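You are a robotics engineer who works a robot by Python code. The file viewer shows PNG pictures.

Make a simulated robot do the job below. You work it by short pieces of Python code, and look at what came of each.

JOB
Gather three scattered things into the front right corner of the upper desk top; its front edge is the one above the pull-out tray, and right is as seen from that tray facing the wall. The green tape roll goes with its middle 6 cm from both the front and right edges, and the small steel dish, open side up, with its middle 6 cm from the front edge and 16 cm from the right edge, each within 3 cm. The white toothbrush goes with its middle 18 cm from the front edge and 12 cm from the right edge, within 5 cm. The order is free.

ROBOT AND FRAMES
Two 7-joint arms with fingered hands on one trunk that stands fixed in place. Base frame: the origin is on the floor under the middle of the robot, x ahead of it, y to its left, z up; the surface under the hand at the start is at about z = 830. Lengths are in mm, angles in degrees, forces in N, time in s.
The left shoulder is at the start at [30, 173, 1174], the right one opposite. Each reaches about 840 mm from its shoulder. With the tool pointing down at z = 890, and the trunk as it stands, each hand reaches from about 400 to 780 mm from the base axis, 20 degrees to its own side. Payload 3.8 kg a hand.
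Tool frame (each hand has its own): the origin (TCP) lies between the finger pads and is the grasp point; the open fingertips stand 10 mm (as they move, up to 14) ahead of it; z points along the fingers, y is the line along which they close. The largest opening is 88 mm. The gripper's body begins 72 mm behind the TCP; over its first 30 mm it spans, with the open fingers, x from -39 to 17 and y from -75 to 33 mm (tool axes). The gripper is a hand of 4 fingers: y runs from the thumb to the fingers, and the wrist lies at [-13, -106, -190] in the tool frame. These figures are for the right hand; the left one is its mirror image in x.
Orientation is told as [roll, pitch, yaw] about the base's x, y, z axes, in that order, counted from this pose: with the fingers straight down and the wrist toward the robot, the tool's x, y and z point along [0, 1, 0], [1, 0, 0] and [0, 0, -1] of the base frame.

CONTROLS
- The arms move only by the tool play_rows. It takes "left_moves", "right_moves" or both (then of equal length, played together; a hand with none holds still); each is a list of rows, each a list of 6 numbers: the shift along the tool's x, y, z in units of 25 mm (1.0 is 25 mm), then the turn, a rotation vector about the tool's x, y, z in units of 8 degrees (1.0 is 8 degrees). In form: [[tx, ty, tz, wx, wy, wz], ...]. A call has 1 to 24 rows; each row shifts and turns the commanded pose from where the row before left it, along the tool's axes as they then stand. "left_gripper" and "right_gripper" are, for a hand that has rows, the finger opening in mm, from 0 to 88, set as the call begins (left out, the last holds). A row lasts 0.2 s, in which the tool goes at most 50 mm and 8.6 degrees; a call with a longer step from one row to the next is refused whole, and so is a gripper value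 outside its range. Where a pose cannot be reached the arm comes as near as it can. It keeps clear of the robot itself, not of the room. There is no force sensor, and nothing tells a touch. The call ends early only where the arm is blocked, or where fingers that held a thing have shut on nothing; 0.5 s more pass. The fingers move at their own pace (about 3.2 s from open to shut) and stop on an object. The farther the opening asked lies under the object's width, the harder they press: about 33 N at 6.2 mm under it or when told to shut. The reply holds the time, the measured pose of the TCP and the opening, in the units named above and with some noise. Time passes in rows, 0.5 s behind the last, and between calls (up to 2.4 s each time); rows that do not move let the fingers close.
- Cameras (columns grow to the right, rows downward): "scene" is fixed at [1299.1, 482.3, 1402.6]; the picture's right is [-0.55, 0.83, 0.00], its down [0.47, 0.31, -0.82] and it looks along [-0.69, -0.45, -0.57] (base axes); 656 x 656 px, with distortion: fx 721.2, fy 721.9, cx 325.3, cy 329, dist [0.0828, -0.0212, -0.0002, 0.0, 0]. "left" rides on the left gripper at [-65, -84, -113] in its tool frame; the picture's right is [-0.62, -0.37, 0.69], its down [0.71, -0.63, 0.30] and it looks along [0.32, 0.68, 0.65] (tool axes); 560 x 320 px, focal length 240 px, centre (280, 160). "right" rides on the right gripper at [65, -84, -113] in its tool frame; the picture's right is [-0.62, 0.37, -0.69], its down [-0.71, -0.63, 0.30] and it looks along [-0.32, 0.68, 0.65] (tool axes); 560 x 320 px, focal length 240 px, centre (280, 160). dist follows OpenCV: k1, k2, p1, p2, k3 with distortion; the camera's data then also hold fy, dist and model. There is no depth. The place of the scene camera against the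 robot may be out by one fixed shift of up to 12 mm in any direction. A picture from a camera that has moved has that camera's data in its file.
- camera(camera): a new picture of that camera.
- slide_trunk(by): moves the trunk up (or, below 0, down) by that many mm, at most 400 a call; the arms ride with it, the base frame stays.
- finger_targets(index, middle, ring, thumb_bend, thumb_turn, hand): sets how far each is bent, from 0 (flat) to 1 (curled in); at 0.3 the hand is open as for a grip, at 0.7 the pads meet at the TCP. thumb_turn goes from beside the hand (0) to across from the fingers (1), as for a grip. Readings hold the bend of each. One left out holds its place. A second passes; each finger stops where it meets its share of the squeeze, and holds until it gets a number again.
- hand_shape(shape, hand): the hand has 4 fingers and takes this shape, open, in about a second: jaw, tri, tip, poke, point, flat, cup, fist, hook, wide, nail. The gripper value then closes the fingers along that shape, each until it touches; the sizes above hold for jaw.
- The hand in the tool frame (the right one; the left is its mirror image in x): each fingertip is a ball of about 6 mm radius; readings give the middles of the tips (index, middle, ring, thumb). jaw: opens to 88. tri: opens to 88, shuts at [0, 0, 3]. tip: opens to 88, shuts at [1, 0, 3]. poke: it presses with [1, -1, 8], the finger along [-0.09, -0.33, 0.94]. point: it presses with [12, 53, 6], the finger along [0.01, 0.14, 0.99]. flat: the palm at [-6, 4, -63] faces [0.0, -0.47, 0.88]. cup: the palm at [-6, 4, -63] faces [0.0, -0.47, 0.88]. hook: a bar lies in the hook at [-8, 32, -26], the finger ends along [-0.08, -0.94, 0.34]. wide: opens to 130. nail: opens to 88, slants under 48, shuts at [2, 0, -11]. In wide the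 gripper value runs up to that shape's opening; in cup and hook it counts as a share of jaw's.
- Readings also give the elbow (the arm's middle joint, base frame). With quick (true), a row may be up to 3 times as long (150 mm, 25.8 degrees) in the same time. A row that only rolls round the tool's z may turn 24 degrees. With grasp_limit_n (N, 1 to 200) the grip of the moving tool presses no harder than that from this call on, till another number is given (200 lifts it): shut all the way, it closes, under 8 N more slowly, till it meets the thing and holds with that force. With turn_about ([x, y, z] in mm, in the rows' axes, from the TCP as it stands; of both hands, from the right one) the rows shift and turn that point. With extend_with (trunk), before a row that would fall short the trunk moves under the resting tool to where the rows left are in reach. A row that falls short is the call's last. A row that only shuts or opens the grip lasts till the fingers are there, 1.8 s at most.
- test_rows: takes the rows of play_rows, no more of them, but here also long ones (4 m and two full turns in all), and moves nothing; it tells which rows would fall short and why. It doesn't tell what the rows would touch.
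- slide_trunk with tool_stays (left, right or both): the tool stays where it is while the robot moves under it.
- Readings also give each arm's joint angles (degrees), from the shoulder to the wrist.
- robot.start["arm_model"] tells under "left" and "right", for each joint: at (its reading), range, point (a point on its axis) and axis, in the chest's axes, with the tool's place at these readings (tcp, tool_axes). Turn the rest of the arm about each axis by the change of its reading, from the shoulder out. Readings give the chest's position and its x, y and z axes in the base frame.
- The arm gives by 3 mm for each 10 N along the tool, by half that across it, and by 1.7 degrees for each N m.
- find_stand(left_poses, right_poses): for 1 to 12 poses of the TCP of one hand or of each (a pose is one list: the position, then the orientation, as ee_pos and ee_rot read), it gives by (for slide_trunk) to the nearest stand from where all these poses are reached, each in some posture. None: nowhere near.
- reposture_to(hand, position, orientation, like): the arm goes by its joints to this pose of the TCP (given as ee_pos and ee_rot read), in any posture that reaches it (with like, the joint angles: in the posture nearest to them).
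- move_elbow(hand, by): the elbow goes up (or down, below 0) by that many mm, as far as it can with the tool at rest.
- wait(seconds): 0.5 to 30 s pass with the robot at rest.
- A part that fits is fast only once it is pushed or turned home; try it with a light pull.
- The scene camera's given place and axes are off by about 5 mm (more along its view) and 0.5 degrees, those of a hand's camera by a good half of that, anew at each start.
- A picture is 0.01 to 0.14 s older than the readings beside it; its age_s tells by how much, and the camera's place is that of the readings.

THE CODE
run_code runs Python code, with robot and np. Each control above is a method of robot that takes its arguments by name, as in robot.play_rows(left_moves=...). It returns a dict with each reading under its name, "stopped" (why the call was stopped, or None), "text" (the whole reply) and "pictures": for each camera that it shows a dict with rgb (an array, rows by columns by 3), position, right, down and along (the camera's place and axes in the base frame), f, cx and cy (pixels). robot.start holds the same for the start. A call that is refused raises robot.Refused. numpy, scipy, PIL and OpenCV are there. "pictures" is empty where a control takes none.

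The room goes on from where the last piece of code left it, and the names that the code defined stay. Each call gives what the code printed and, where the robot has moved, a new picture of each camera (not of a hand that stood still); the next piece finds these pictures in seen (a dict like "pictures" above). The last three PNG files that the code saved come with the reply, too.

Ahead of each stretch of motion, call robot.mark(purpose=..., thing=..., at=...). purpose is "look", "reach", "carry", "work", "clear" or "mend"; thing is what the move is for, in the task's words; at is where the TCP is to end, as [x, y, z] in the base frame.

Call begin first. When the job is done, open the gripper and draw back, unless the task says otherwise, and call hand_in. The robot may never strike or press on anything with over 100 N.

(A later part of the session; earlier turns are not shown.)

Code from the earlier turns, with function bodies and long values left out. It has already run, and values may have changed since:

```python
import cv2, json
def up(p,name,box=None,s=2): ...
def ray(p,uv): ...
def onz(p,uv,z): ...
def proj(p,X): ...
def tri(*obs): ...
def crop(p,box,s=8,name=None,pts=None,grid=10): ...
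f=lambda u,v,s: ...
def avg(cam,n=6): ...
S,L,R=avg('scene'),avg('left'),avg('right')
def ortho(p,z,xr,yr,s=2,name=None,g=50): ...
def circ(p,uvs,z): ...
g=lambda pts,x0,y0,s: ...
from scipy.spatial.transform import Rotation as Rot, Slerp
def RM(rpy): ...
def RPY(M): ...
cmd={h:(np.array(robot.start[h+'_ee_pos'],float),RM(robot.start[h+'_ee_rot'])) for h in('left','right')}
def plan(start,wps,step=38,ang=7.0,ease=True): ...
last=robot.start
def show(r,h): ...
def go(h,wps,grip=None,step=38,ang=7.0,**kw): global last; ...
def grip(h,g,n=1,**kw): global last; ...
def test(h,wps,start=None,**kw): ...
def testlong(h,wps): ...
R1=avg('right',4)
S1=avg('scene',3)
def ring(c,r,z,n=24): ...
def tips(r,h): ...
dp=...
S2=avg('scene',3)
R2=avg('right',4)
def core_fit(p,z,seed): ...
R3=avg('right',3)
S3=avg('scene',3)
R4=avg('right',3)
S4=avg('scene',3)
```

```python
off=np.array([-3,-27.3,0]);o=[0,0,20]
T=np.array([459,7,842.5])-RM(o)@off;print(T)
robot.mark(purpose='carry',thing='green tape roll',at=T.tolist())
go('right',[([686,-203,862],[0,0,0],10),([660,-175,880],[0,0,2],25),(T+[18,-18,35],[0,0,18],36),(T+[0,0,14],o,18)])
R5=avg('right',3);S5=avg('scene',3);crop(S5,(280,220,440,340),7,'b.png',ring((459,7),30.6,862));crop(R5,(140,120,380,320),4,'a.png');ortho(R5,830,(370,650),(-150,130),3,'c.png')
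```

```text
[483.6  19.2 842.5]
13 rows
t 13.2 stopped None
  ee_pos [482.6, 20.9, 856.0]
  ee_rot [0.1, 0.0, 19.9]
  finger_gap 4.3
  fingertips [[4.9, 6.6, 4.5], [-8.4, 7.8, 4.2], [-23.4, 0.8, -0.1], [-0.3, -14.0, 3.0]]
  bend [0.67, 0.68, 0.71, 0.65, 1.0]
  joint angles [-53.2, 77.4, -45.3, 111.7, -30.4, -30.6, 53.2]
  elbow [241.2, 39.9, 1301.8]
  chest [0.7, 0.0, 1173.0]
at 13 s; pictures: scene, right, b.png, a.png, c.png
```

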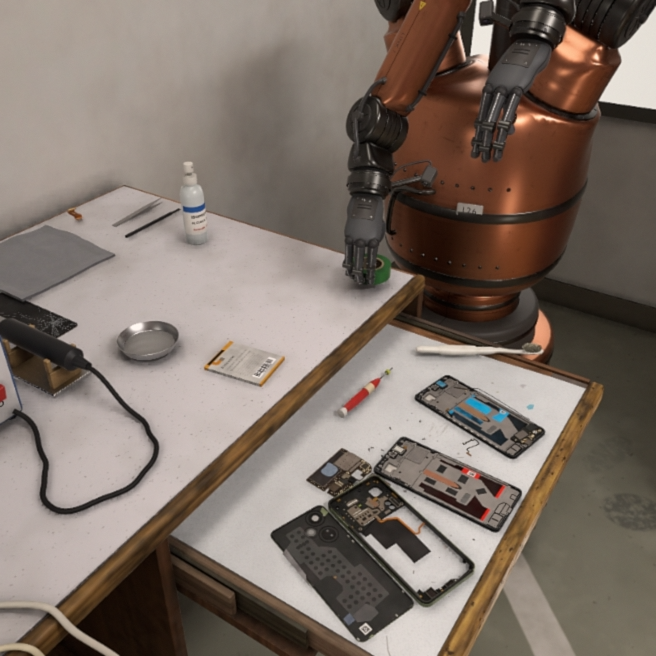

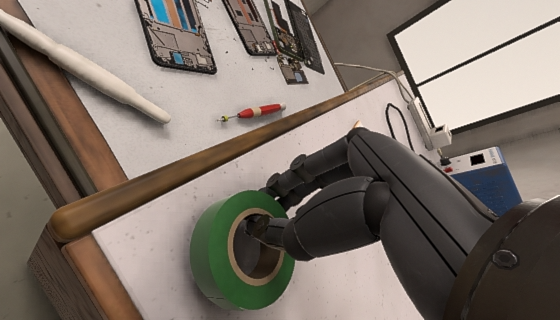

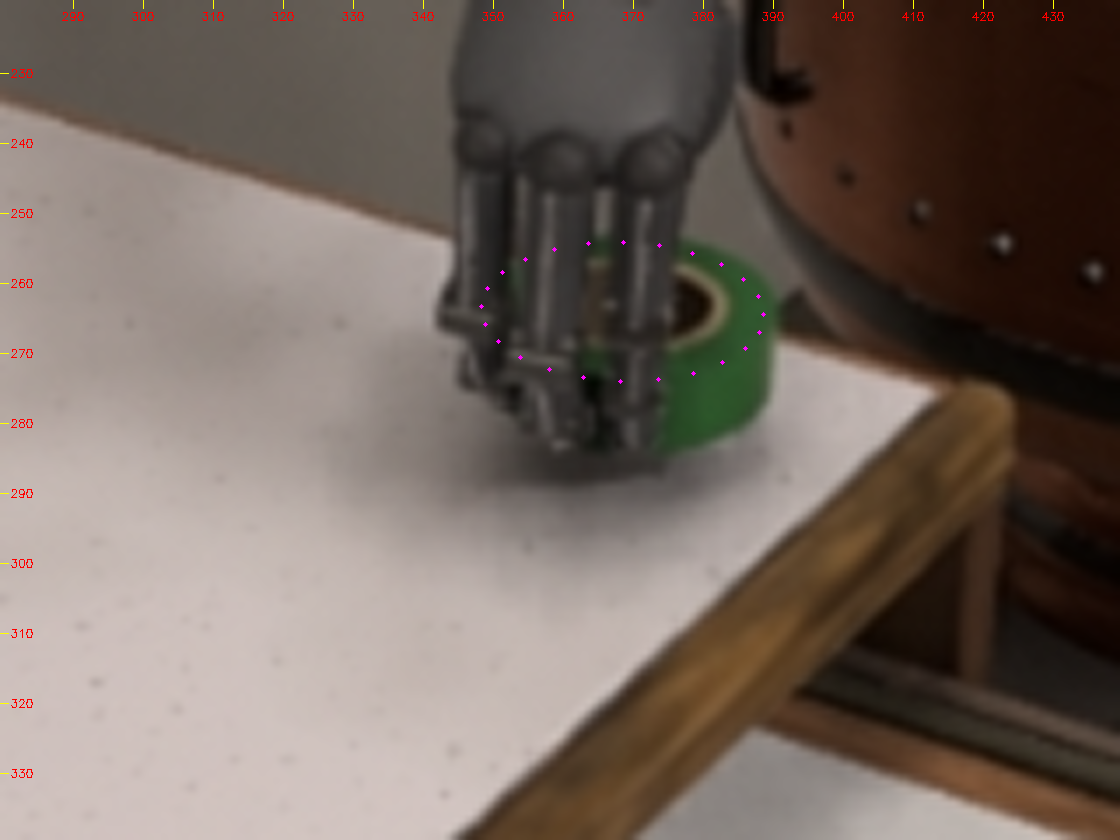

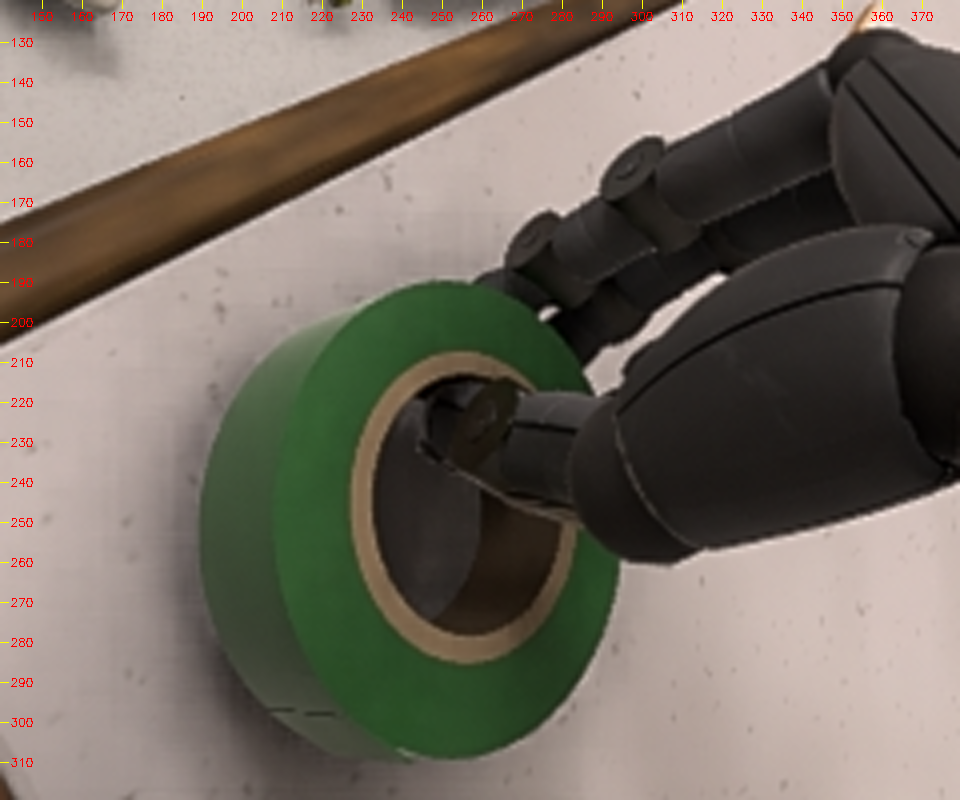

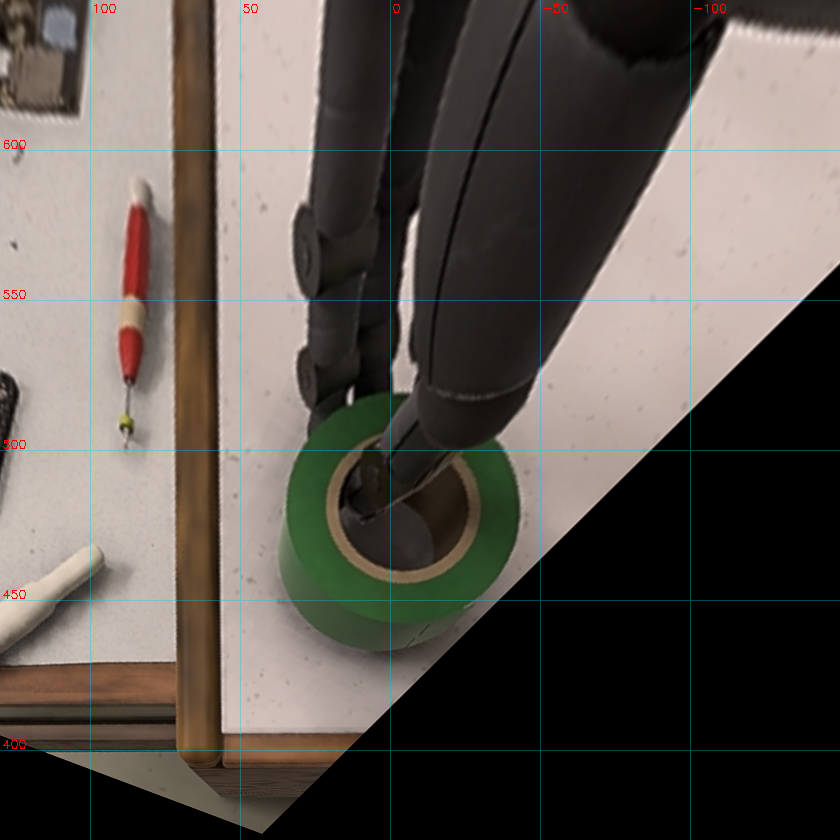

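```python
go('right',[(T+[0,-1,0],o,8)])
robot.mark(purpose='clear',thing='green tape roll',at=(T+[0,-1,40]).tolist())
grip('right',26,1)
go('right',[(T+[-1,-1.5,42],o,14)])
S6=avg('scene',3);R6=avg('right',3)
print(core_fit(S6,848,tuple(proj(S6,[459,7,848])[0].astype(int))))
crop(R3,(215,25,325,140),9,'a.png');crop(R2,(50,0,220,70),7,'b.png')
```

```text
2 rows
t 14.0 stopped None
  ee_pos [484.3, 18.8, 843.5]
  ee_rot [0.1, -0.1, 19.8]
  finger_gap 4.2
  fingertips [[4.9, 6.6, 4.5], [-8.4, 7.8, 4.2], [-23.4, 0.8, -0.1], [-0.3, -14.0, 3.0]]
  bend [0.67, 0.68, 0.71, 0.64, 1.0]
  joint angles [-52.9, 80.0, -45.6, 110.9, -29.3, -32.1, 53.7]
  elbow [246.7, 40.7, 1286.1]
  chest [0.5, 0.1, 1172.8]
t 15.2 stopped None
  ee_pos [484.2, 18.7, 842.3]
  ee_rot [0.1, 0.0, 19.8]
  finger_gap 24.0
  fingertips [[5.4, 18.9, 3.3], [-8.7, 18.4, 3.4], [-22.6, 19.5, 0.1], [-0.2, -20.0, 3.8]]
  bend [0.57, 0.58, 0.59, 0.59, 1.0]
  joint angles [-52.9, 80.1, -45.5, 110.8, -29.3, -32.1, 53.7]
  elbow [247.9, 43.2, 1287.3]
  chest [0.7, 0.0, 1172.8]
4 rows
t 16.4 stopped None
  ee_pos [482.7, 17.9, 883.5]
  ee_rot [0.0, 0.0, 19.8]
  finger_gap 24.1
  fingertips [[5.4, 18.9, 3.3], [-8.7, 18.4, 3.4], [-22.6, 19.5, 0.1], [-0.2, -20.0, 3.8]]
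  bend [0.57, 0.58, 0.58, 0.59, 1.0]
  joint angles [-53.9, 72.2, -45.6, 113.9, -33.6, -28.3, 53.5]
  elbow [236.1, 26.0, 1324.8]
  chest [0.7, 0.1, 1172.8]
(array([-226. , -517.5, 1292.4]), np.float64(240.21))
at 16 s; pictures: scene, right, a.png, b.png
```

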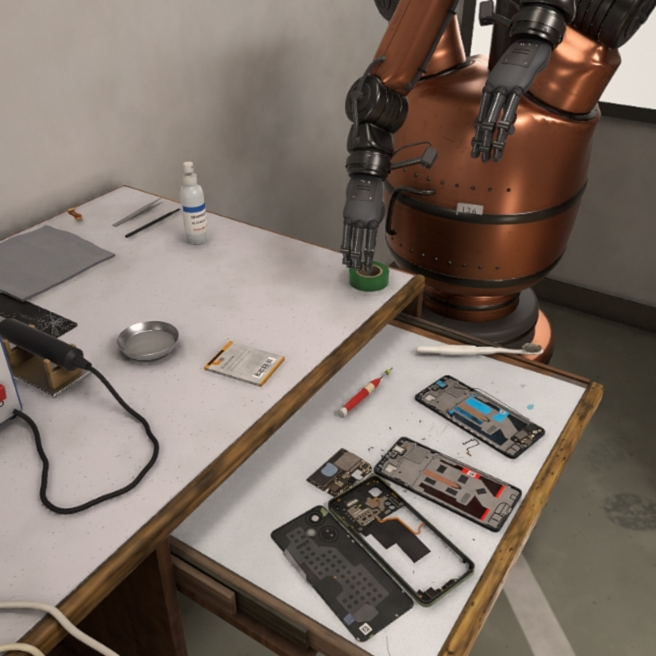

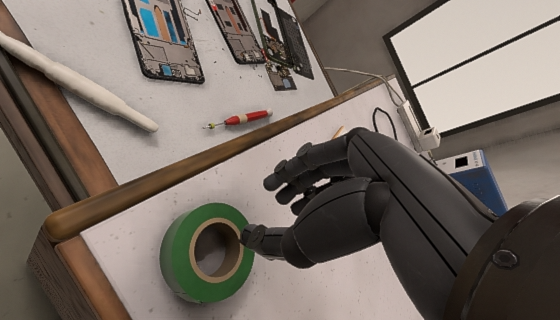

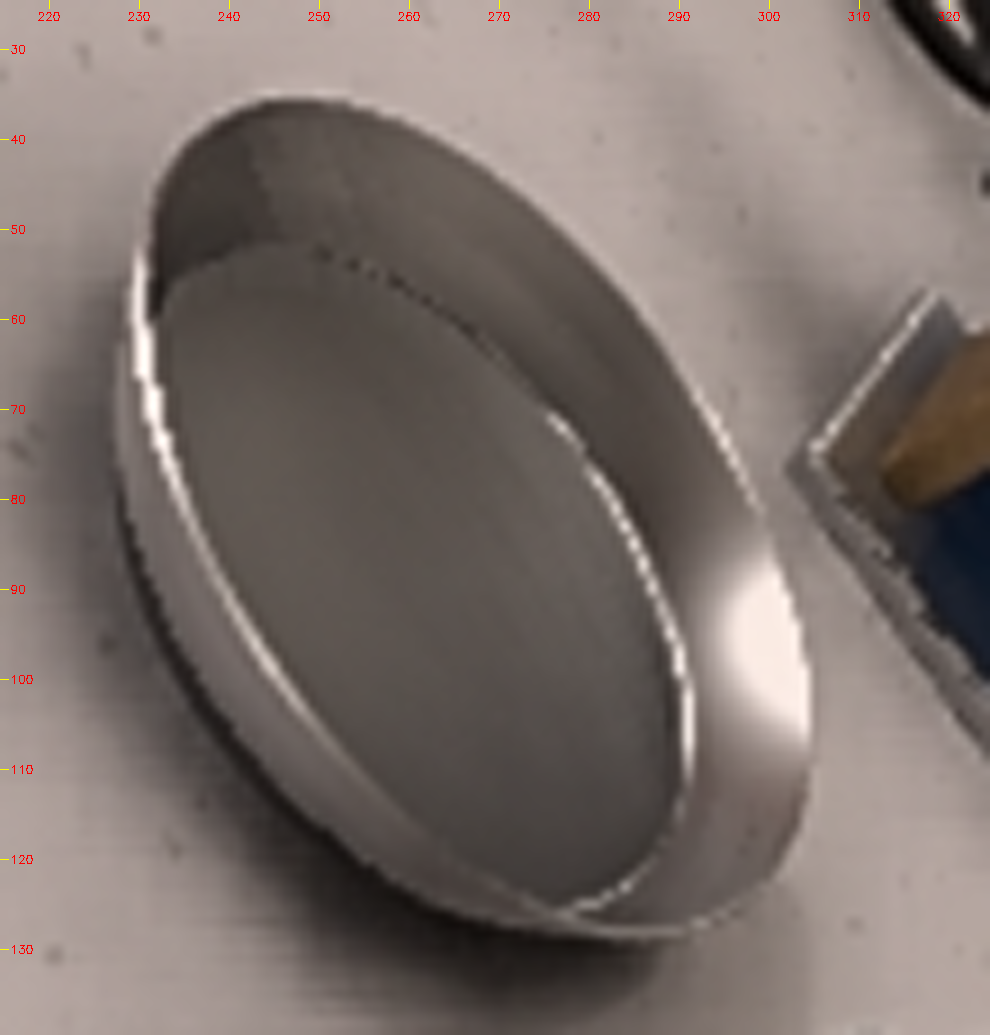

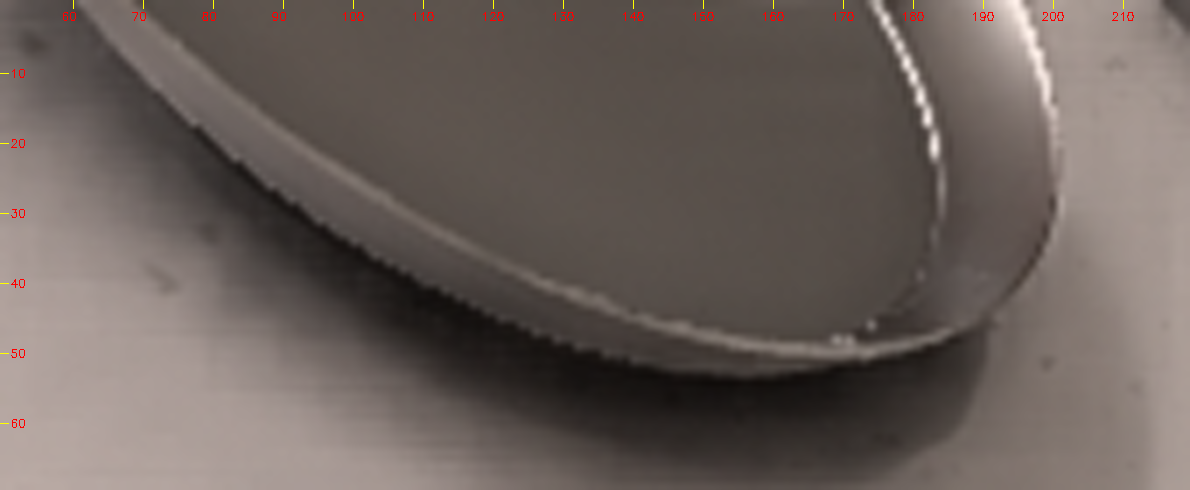

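```python
print('tape',circ(R6,[(190,258),(200,230),(220,218),(240,262),(213,283),(195,274)],848)[0])
rim3=g([(300,97),(220,118),(165,180),(138,270),(148,400),(190,535),(275,680),(385,815),(520,908),(650,938),(750,900),(805,800),(812,700),(780,550),(700,400),(600,270),(490,170),(390,115)],215,25,9)
fl3=g([(165,295),(220,255),(290,243),(400,287),(490,352),(565,430),(630,540),(680,660),(688,750),(660,845),(600,900)],215,25,9)
bot3=g([(116,400),(125,520),(165,630),(240,745),(330,835),(430,900)],215,25,9)
rimS=g([(376,650),(410,585),(480,530),(570,498),(680,487),(780,503),(850,550),(870,600),(840,665),(770,718),(650,757),(520,762),(420,720)],70,260,8)
for z in(842,844,846,848): print(z,circ(R3,rim3,z)[0],circ(R1,dp,z)[0],circ(S,rimS,z)[0])
for z in(829,831,833): print(z,'floor',circ(R3,fl3,z)[0],'bot',circ(R3,bot3,z-1)[0],circ(R1,g([(127,70),(140,125),(180,188),(300,7),(380,50),(440,108),(476,180),(462,230)],0,0,3),z)[0])
# desk height from speckle alignment of hand pictures
def orth0(p,z,xr,yr,s=2):
    im=ortho(p,z,xr,yr,s,g=100000).astype('f4').mean(2);return cv2.GaussianBlur(im,(0,0),1.2)-cv2.GaussianBlur(im,(0,0),6)
for A,B,xr,yr in((R1,R3,(630,720),(-165,-110)),(R1,R2,(700,770),(-265,-205)),(R,R1,(620,720),(-245,-150))):
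    for z in(826,830,834):
        a=orth0(A,z,(xr[0]-10,xr[1]+10),(yr[0]-10,yr[1]+10));b=orth0(B,z,xr,yr)
        m=cv2.matchTemplate(a,b,cv2.TM_CCOEFF_NORMED);_,v,_,l=cv2.minMaxLoc(m);print(z,round(v,2),'dx',-(l[1]-20)/2,'dy',-(l[0]-20)/2)
```

```text
tape [457.9   5.4  19.6]
842 [ 773.7 -151.1   40.5] [ 773.9 -150.1   42.2] [ 764.7 -156.2   40.2]
844 [ 770.7 -150.8   39.8] [ 772.2 -150.7   41.7] [ 766.6 -153.9   40.1]
846 [ 767.6 -150.6   39.1] [ 770.5 -151.4   41.1] [ 768.5 -151.6   40. ]
848 [ 764.6 -150.3   38.4] [ 768.8 -152.    40.6] [ 770.4 -149.3   39.8]
829 floor [ 776.2 -151.1   34.1] bot [ 774.9 -150.9   33.9] [ 775.1 -149.1   34.4]
831 floor [ 773.4 -150.9   33.5] bot [ 772.2 -150.7   33.4] [ 773.5 -149.7   34. ]
833 floor [ 770.6 -150.7   33. ] bot [ 769.5 -150.4   32.8] [ 771.9 -150.3   33.6]
826 0.09 dx -9.0 dy 5.0
830 0.09 dx -7.5 dy 3.0
834 0.07 dx -6.0 dy 1.5
826 0.13 dx -10.0 dy 10.0
830 0.14 dx 1.5 dy 0.0
834 0.27 dx 2.5 dy 0.0
826 0.07 dx -4.0 dy -5.5
830 0.07 dx -7.0 dy -4.5
834 0.06 dx -10.0 dy -3.5
at 16 s; pictures: none, as the robot has not moved
```

```python
od=[0,-24,0];G=np.array([731.8,-146.5,845]);zd=RM(od)[:,2];print(zd)
testlong('right',[(G-32*zd,od),(G,od),([527,-15,880],[0,-24,35]),([527,-15,843],[0,-24,35])])
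robot.mark(purpose='reach',thing='small steel dish',at=G.tolist())
go('right',[([600,-65,905],[0,-12,10]),(G-55*zd,od),(G-28*zd,od,16)],grip=17)
R7=avg('right',3);S7=avg('scene',3);crop(S7,(100,270,230,380),8,'b.png',np.r_[tips(last,'right'),ring((770,-151),40,844.5)]);crop(R7,(150,100,370,280),5,'a.png',np.r_[tips(last,'right'),ring((770,-151),40,844.5)]);print(tips(last,'right'))
```

```text
[ 0.4  0.  -0.9]
every row is in reach
right fingertips at the last pose, as now bent (base frame): [[540.0, 1.0, 847.0], [548.0, -10.0, 847.0], [555.0, -23.0, 851.0], [513.0, -24.0, 832.0]]
11 rows
t 19.1 stopped None
  ee_pos [720.8, -145.4, 870.2]
  ee_rot [0.2, -24.0, 0.0]
  finger_gap 16.6
  fingertips [[5.1, 14.4, 3.8], [-8.9, 14.4, 3.5], [-22.8, 15.0, 0.0], [0.3, -15.2, 2.6]]
  bend [0.62, 0.62, 0.62, 0.61, 1.0]
  joint angles [-25.2, 90.8, -58.1, 71.5, -12.3, -29.1, 53.1]
  elbow [332.9, -62.4, 1190.6]
  chest [0.7, -0.1, 1172.8]
[[ 735.5 -140.3  872.6]
 [ 735.4 -154.3  872.8]
 [ 734.5 -168.2  876.2]
 [ 708.  -145.1  861.6]]
at 19 s; pictures: scene, right, b.png, a.png
```

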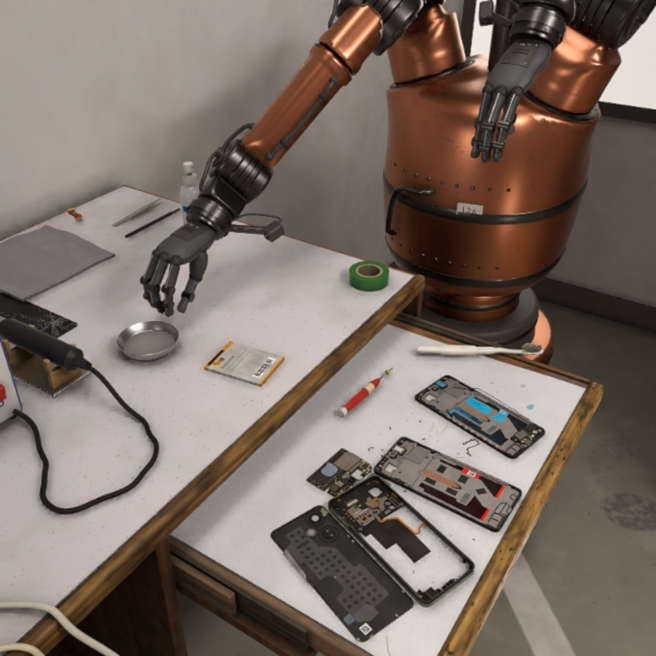

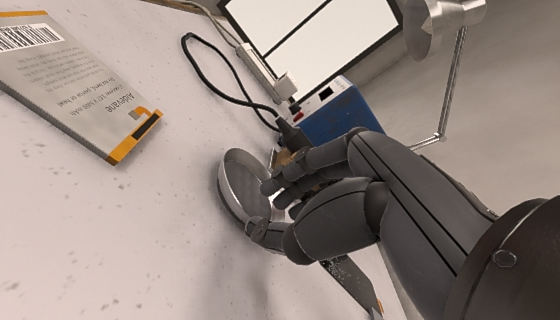

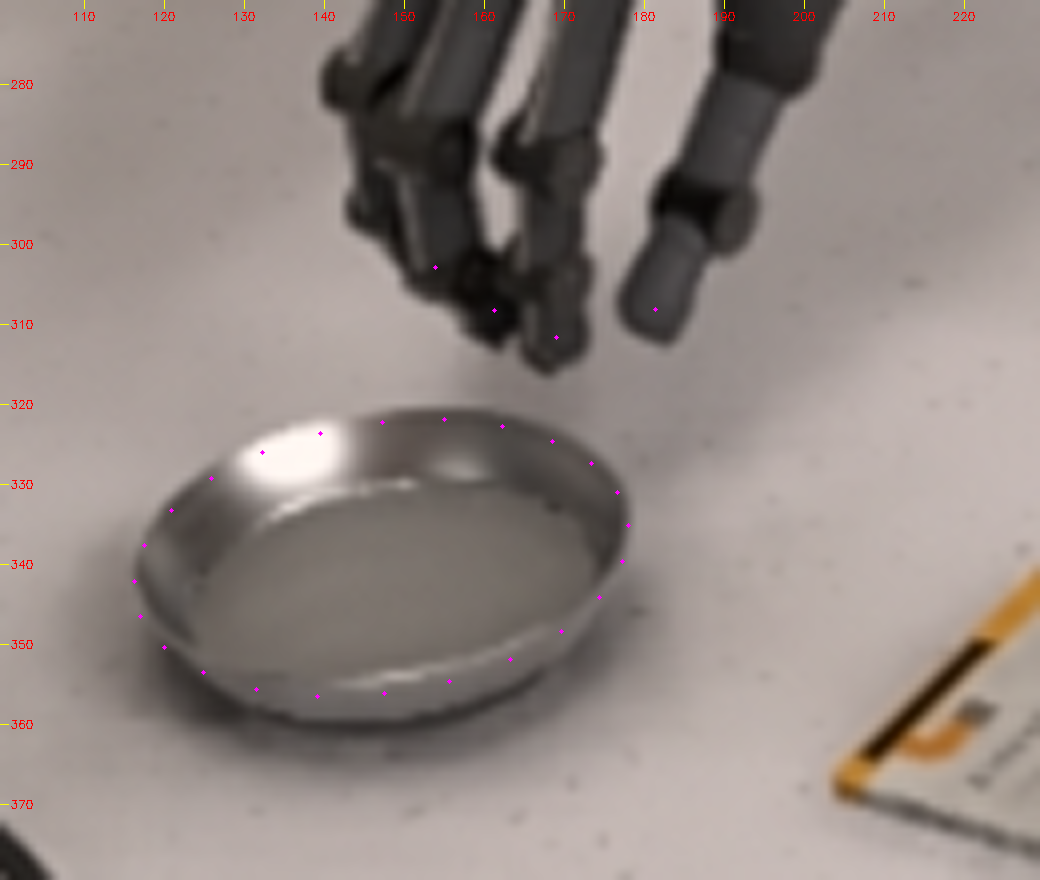

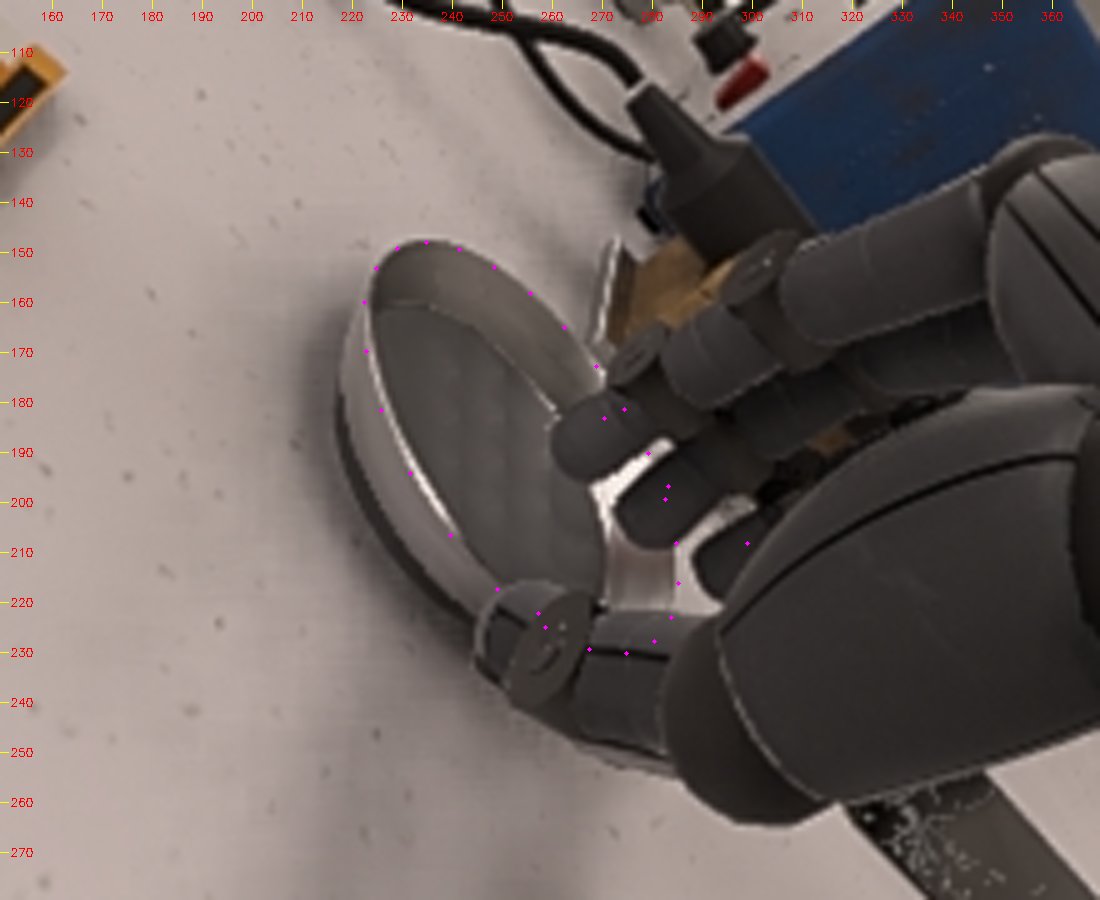

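```python
go('right',[(G+[0,-1,0],od,10)])
def lookd(c=(770,-151),z=844.5):
    global R8,S8
    R8=avg('right',3);S8=avg('scene',3);crop(S8,(100,270,230,380),8,'b.png',np.r_[tips(last,'right'),ring(c,40,z)]);crop(R8,(170,100,370,280),5,'a.png',np.r_[tips(last,'right'),ring(c,40,z)]);print(tips(last,'right'))
lookd()
```

```text
3 rows
t 20.0 stopped None
  ee_pos [731.8, -145.7, 845.5]
  ee_rot [0.2, -23.9, 0.2]
  finger_gap 16.7
  fingertips [[5.1, 14.4, 3.8], [-8.9, 14.4, 3.5], [-22.8, 15.0, 0.0], [-1.1, -14.4, 1.2]]
  bend [0.62, 0.62, 0.62, 0.61, 1.0]
  joint angles [-21.9, 95.2, -59.3, 63.9, -11.4, -26.7, 54.6]
  elbow [338.6, -72.3, 1163.8]
  chest [1.7, -0.1, 1172.5]
[[ 746.5 -140.5  847.9]
 [ 746.4 -154.5  848.1]
 [ 745.6 -168.5  851.5]
 [ 719.1 -146.8  838.6]]
at 20 s; pictures: scene, right, b.png, a.png
```

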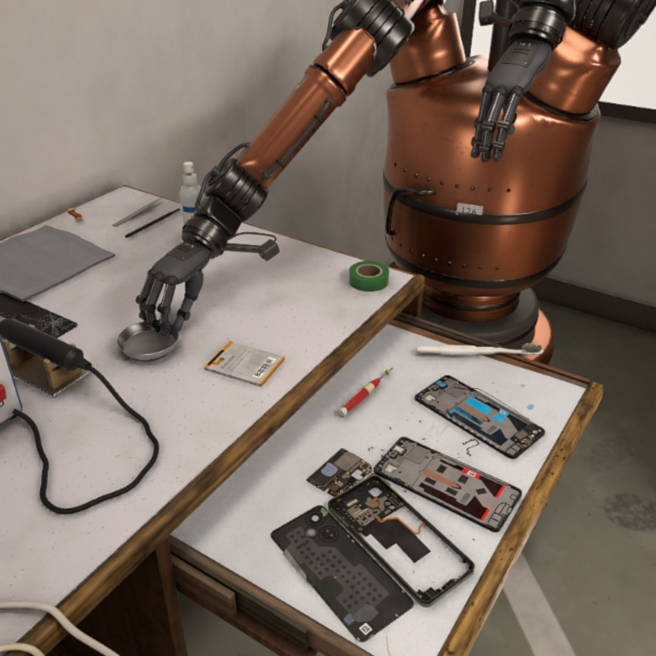

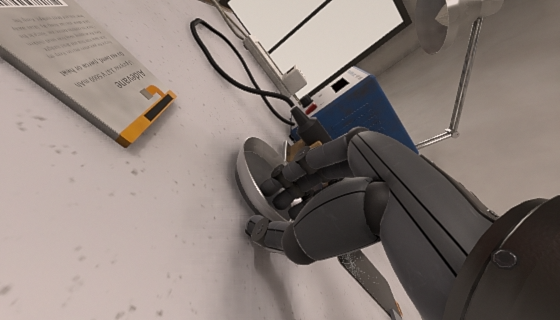

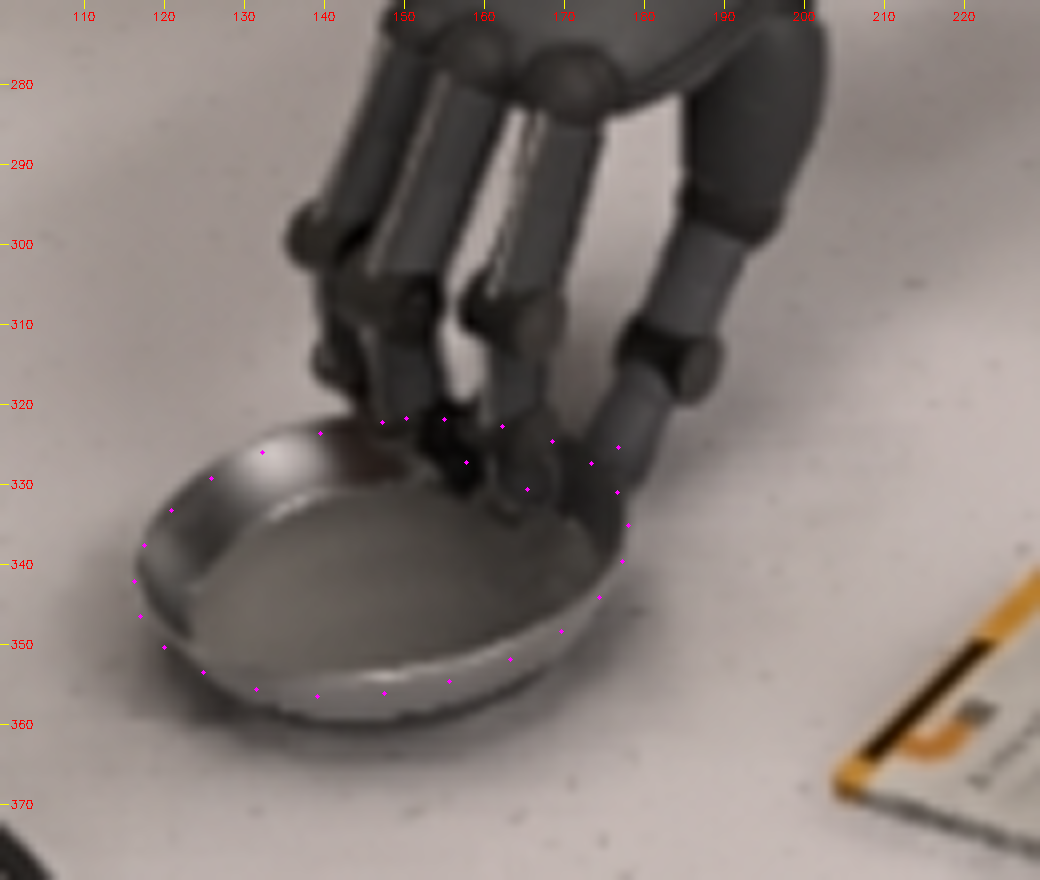

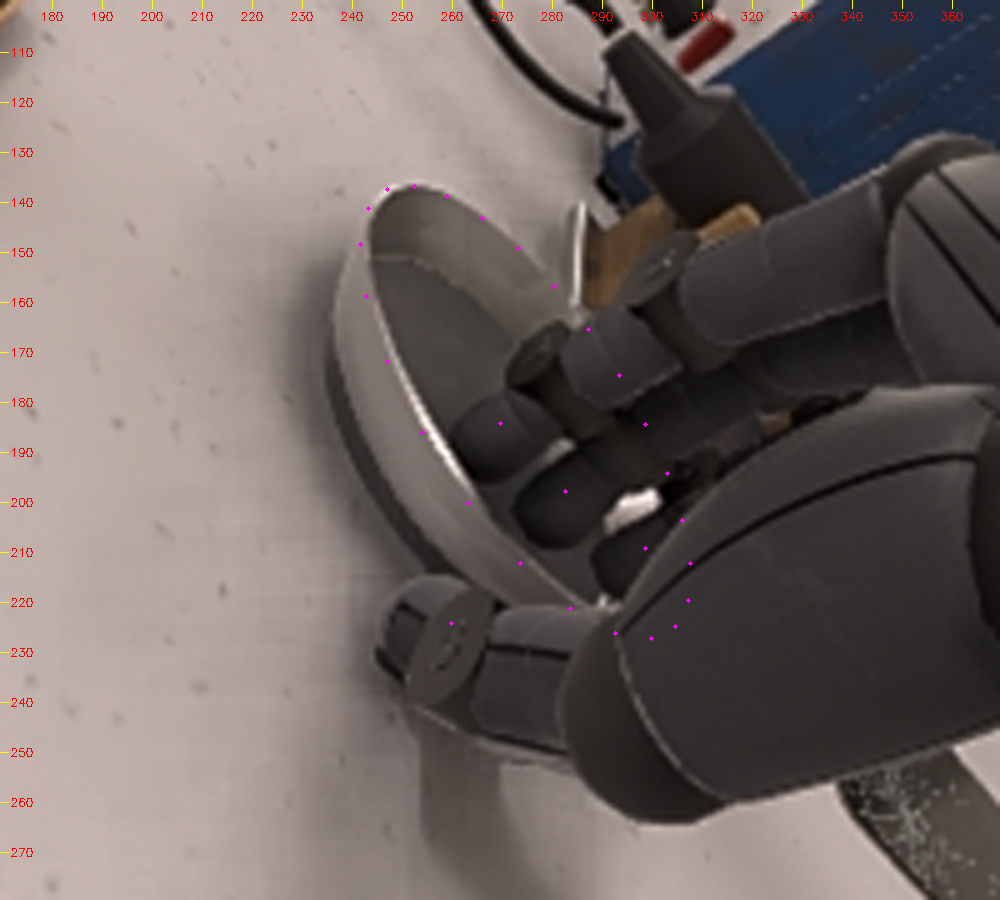

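```python
M=cmd['right'][1];d=np.array([0,0,-1.1])
last=robot.play_rows(right_moves=[np.r_[M.T@d/25,0,0,0].tolist()]*2+[[0]*6]*2,right_gripper=0,grasp_limit_n=7.5)
cmd['right']=(cmd['right'][0]+2*d,M);show(last,'right');lookd()
```

```text
t 21.2 stopped None
  ee_pos [732.6, -145.6, 843.3]
  ee_rot [0.1, -24.1, 0.1]
  finger_gap 0.8
  fingertips [[5.4, 3.8, 4.1], [-10.5, 5.1, 3.3], [-22.7, 11.7, -0.2], [0.1, -8.1, 1.7]]
  bend [0.69, 0.7, 0.65, 0.68, 1.0]
  joint angles [-21.6, 95.5, -59.4, 63.4, -11.0, -26.6, 54.4]
  elbow [337.4, -70.7, 1157.5]
  chest [1.6, 0.1, 1172.5]
[[ 737.7 -140.2  841.1]
 [ 738.6 -156.1  842.4]
 [ 743.3 -168.3  848.2]
 [ 725.9 -145.5  838.4]]
at 21 s; pictures: scene, right, b.png, a.png
```

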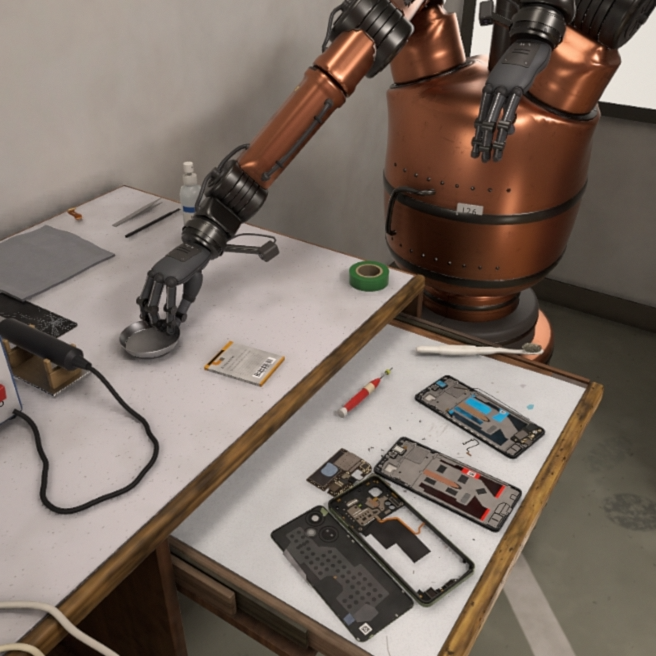

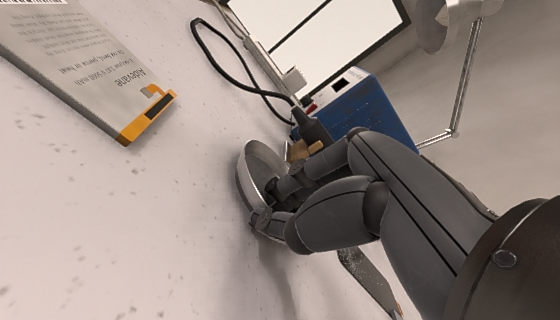

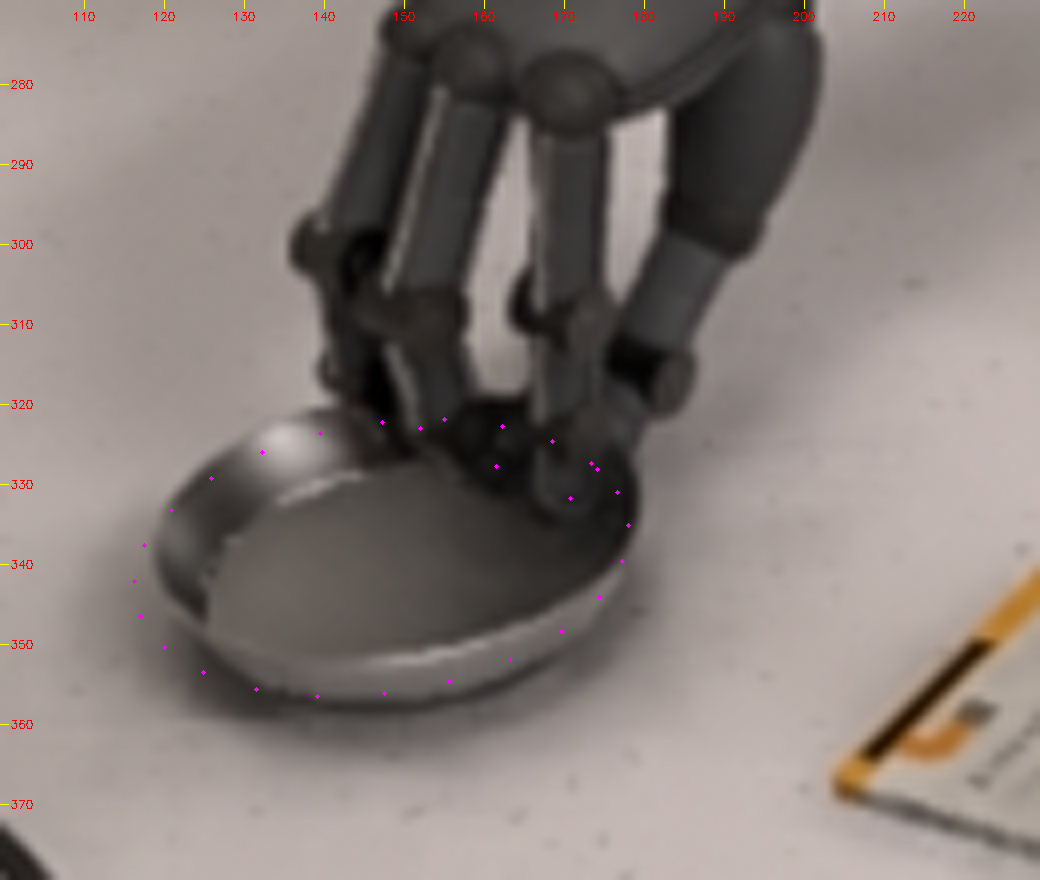

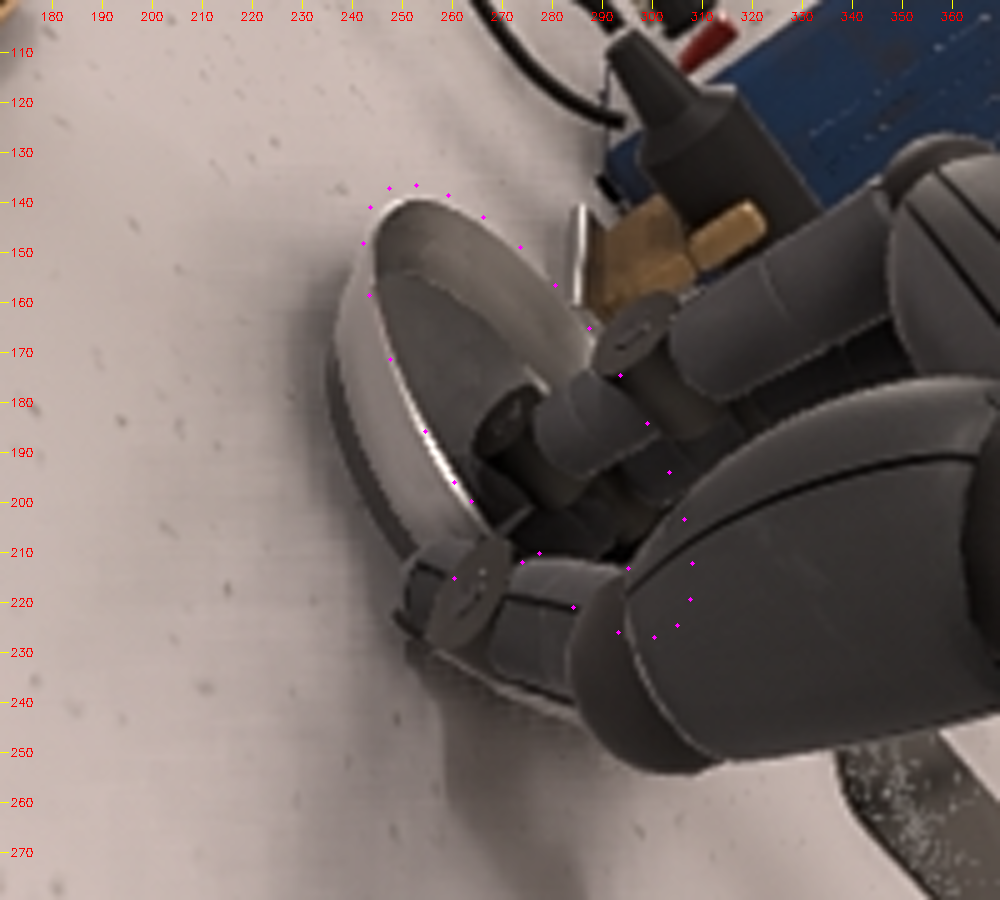

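```python
yaw=30;op=[0,-24,yaw]
offd=np.array([766.5-732.3,-151+146,0])
D=np.array([558,6,843.3])-Rot.from_euler('z',yaw,degrees=True).apply(offd);print(D)
robot.mark(purpose='carry',thing='small steel dish',at=D.tolist())
p=cmd['right'][0]
go('right',[(p+[0,0,16],od,8),(p+[-10,6,36],[0,-24,1],14)],grasp_limit_n=10)
lookd((756.5,-145),881)
```

```text
[525.9  -6.8 843.3]
4 rows
t 22.4 stopped None
  ee_pos [721.7, -139.8, 879.1]
  ee_rot [0.0, -23.9, 0.9]
  finger_gap 0.0
  fingertips [[5.4, 3.8, 4.1], [-9.9, 4.0, 2.7], [-23.0, 10.3, -0.4], [0.2, -7.4, 2.4]]
  bend [0.69, 0.7, 0.66, 0.68, 1.0]
  joint angles [-25.7, 89.6, -58.0, 71.9, -14.5, -29.0, 54.1]
  elbow [334.9, -59.1, 1196.2]
  chest [1.7, 0.1, 1172.5]
[[ 726.7 -134.3  876.9]
 [ 726.6 -149.6  878.3]
 [ 731.3 -162.7  883.6]
 [ 715.9 -139.7  873.9]]
at 22 s; pictures: scene, right, b.png, a.png
```

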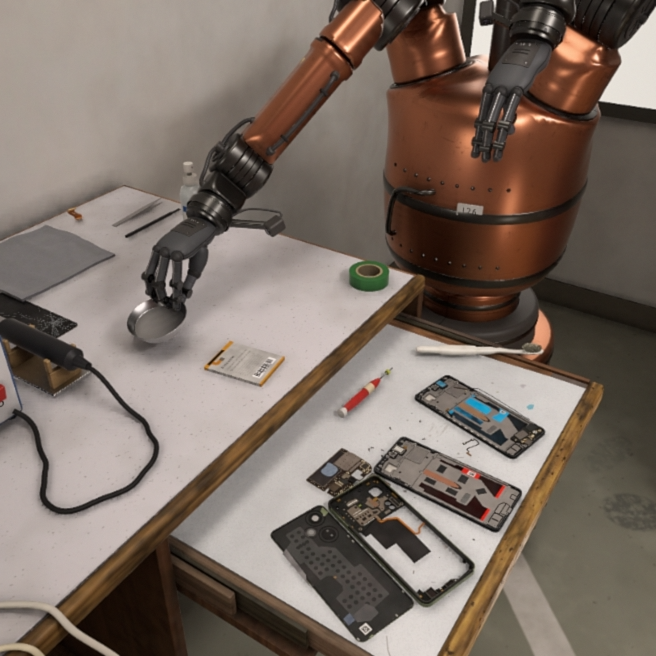

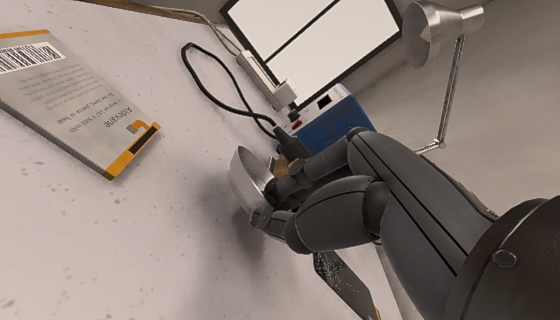

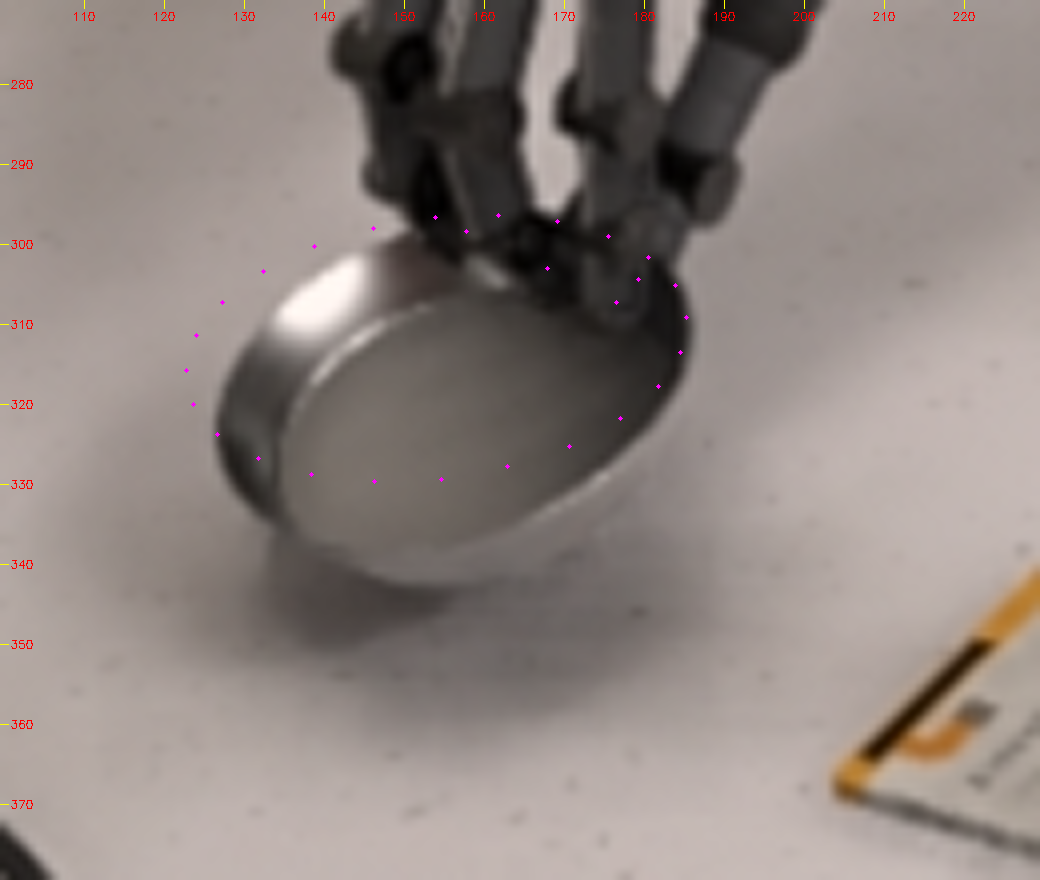

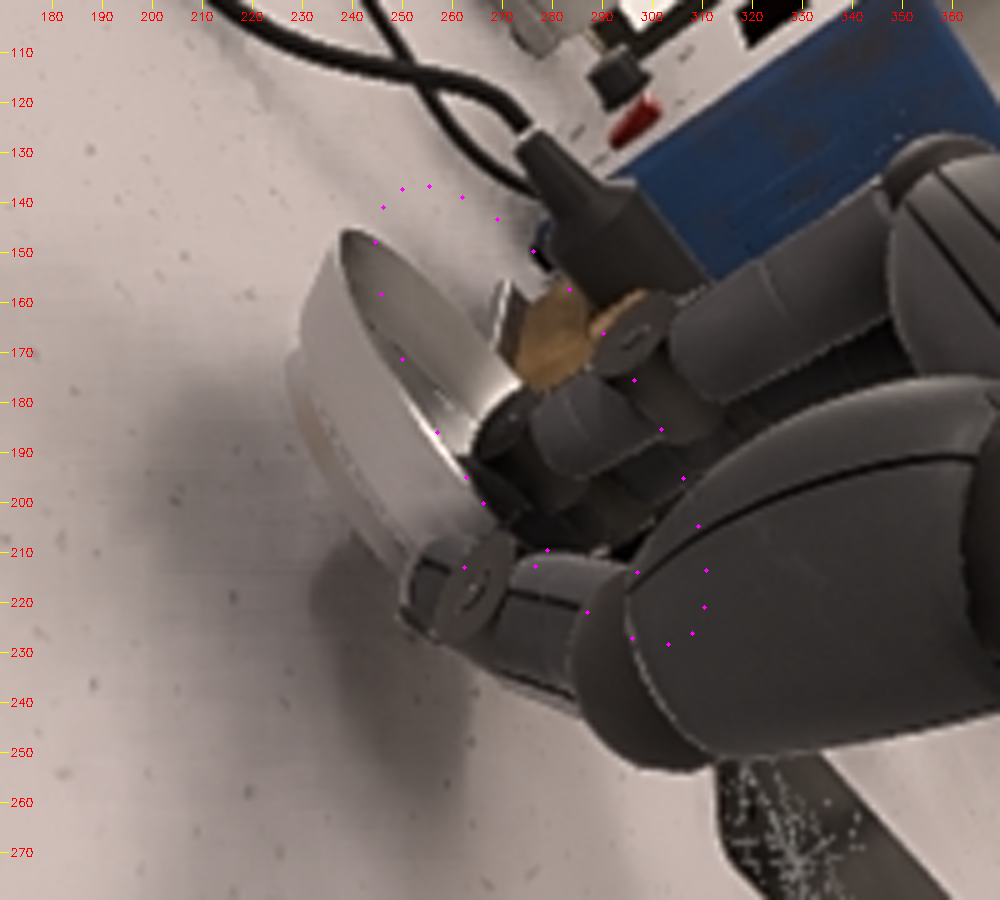

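```python
go('right',[([620,-95,886],[0,-25,14],26),(D+[4,-5,38],[0,-25,29],26),(D+[0,0,26],[0,-25,30],10)])
R9=avg('right',3);S9=avg('scene',3);crop(S9,(270,240,420,360),7,'b.png',np.r_[tips(last,'right'),ring((558,6),33,831)]);crop(R9,(170,100,370,280),5,'a.png')
```

```text
11 rows
t 24.9 stopped None
  ee_pos [526.4, -5.5, 869.5]
  ee_rot [0.0, -25.1, 30.1]
  finger_gap 0.0
  fingertips [[5.4, 3.8, 4.1], [-9.9, 4.0, 2.7], [-23.0, 10.3, -0.4], [0.2, -7.4, 2.4]]
  bend [0.69, 0.71, 0.66, 0.69, 1.0]
  joint angles [-48.3, 89.4, -53.5, 114.0, -15.0, -70.2, 41.1]
  elbow [269.4, 40.5, 1232.9]
  chest [2.0, 0.0, 1172.7]
at 25 s; pictures: scene, right, b.png, a.png
```

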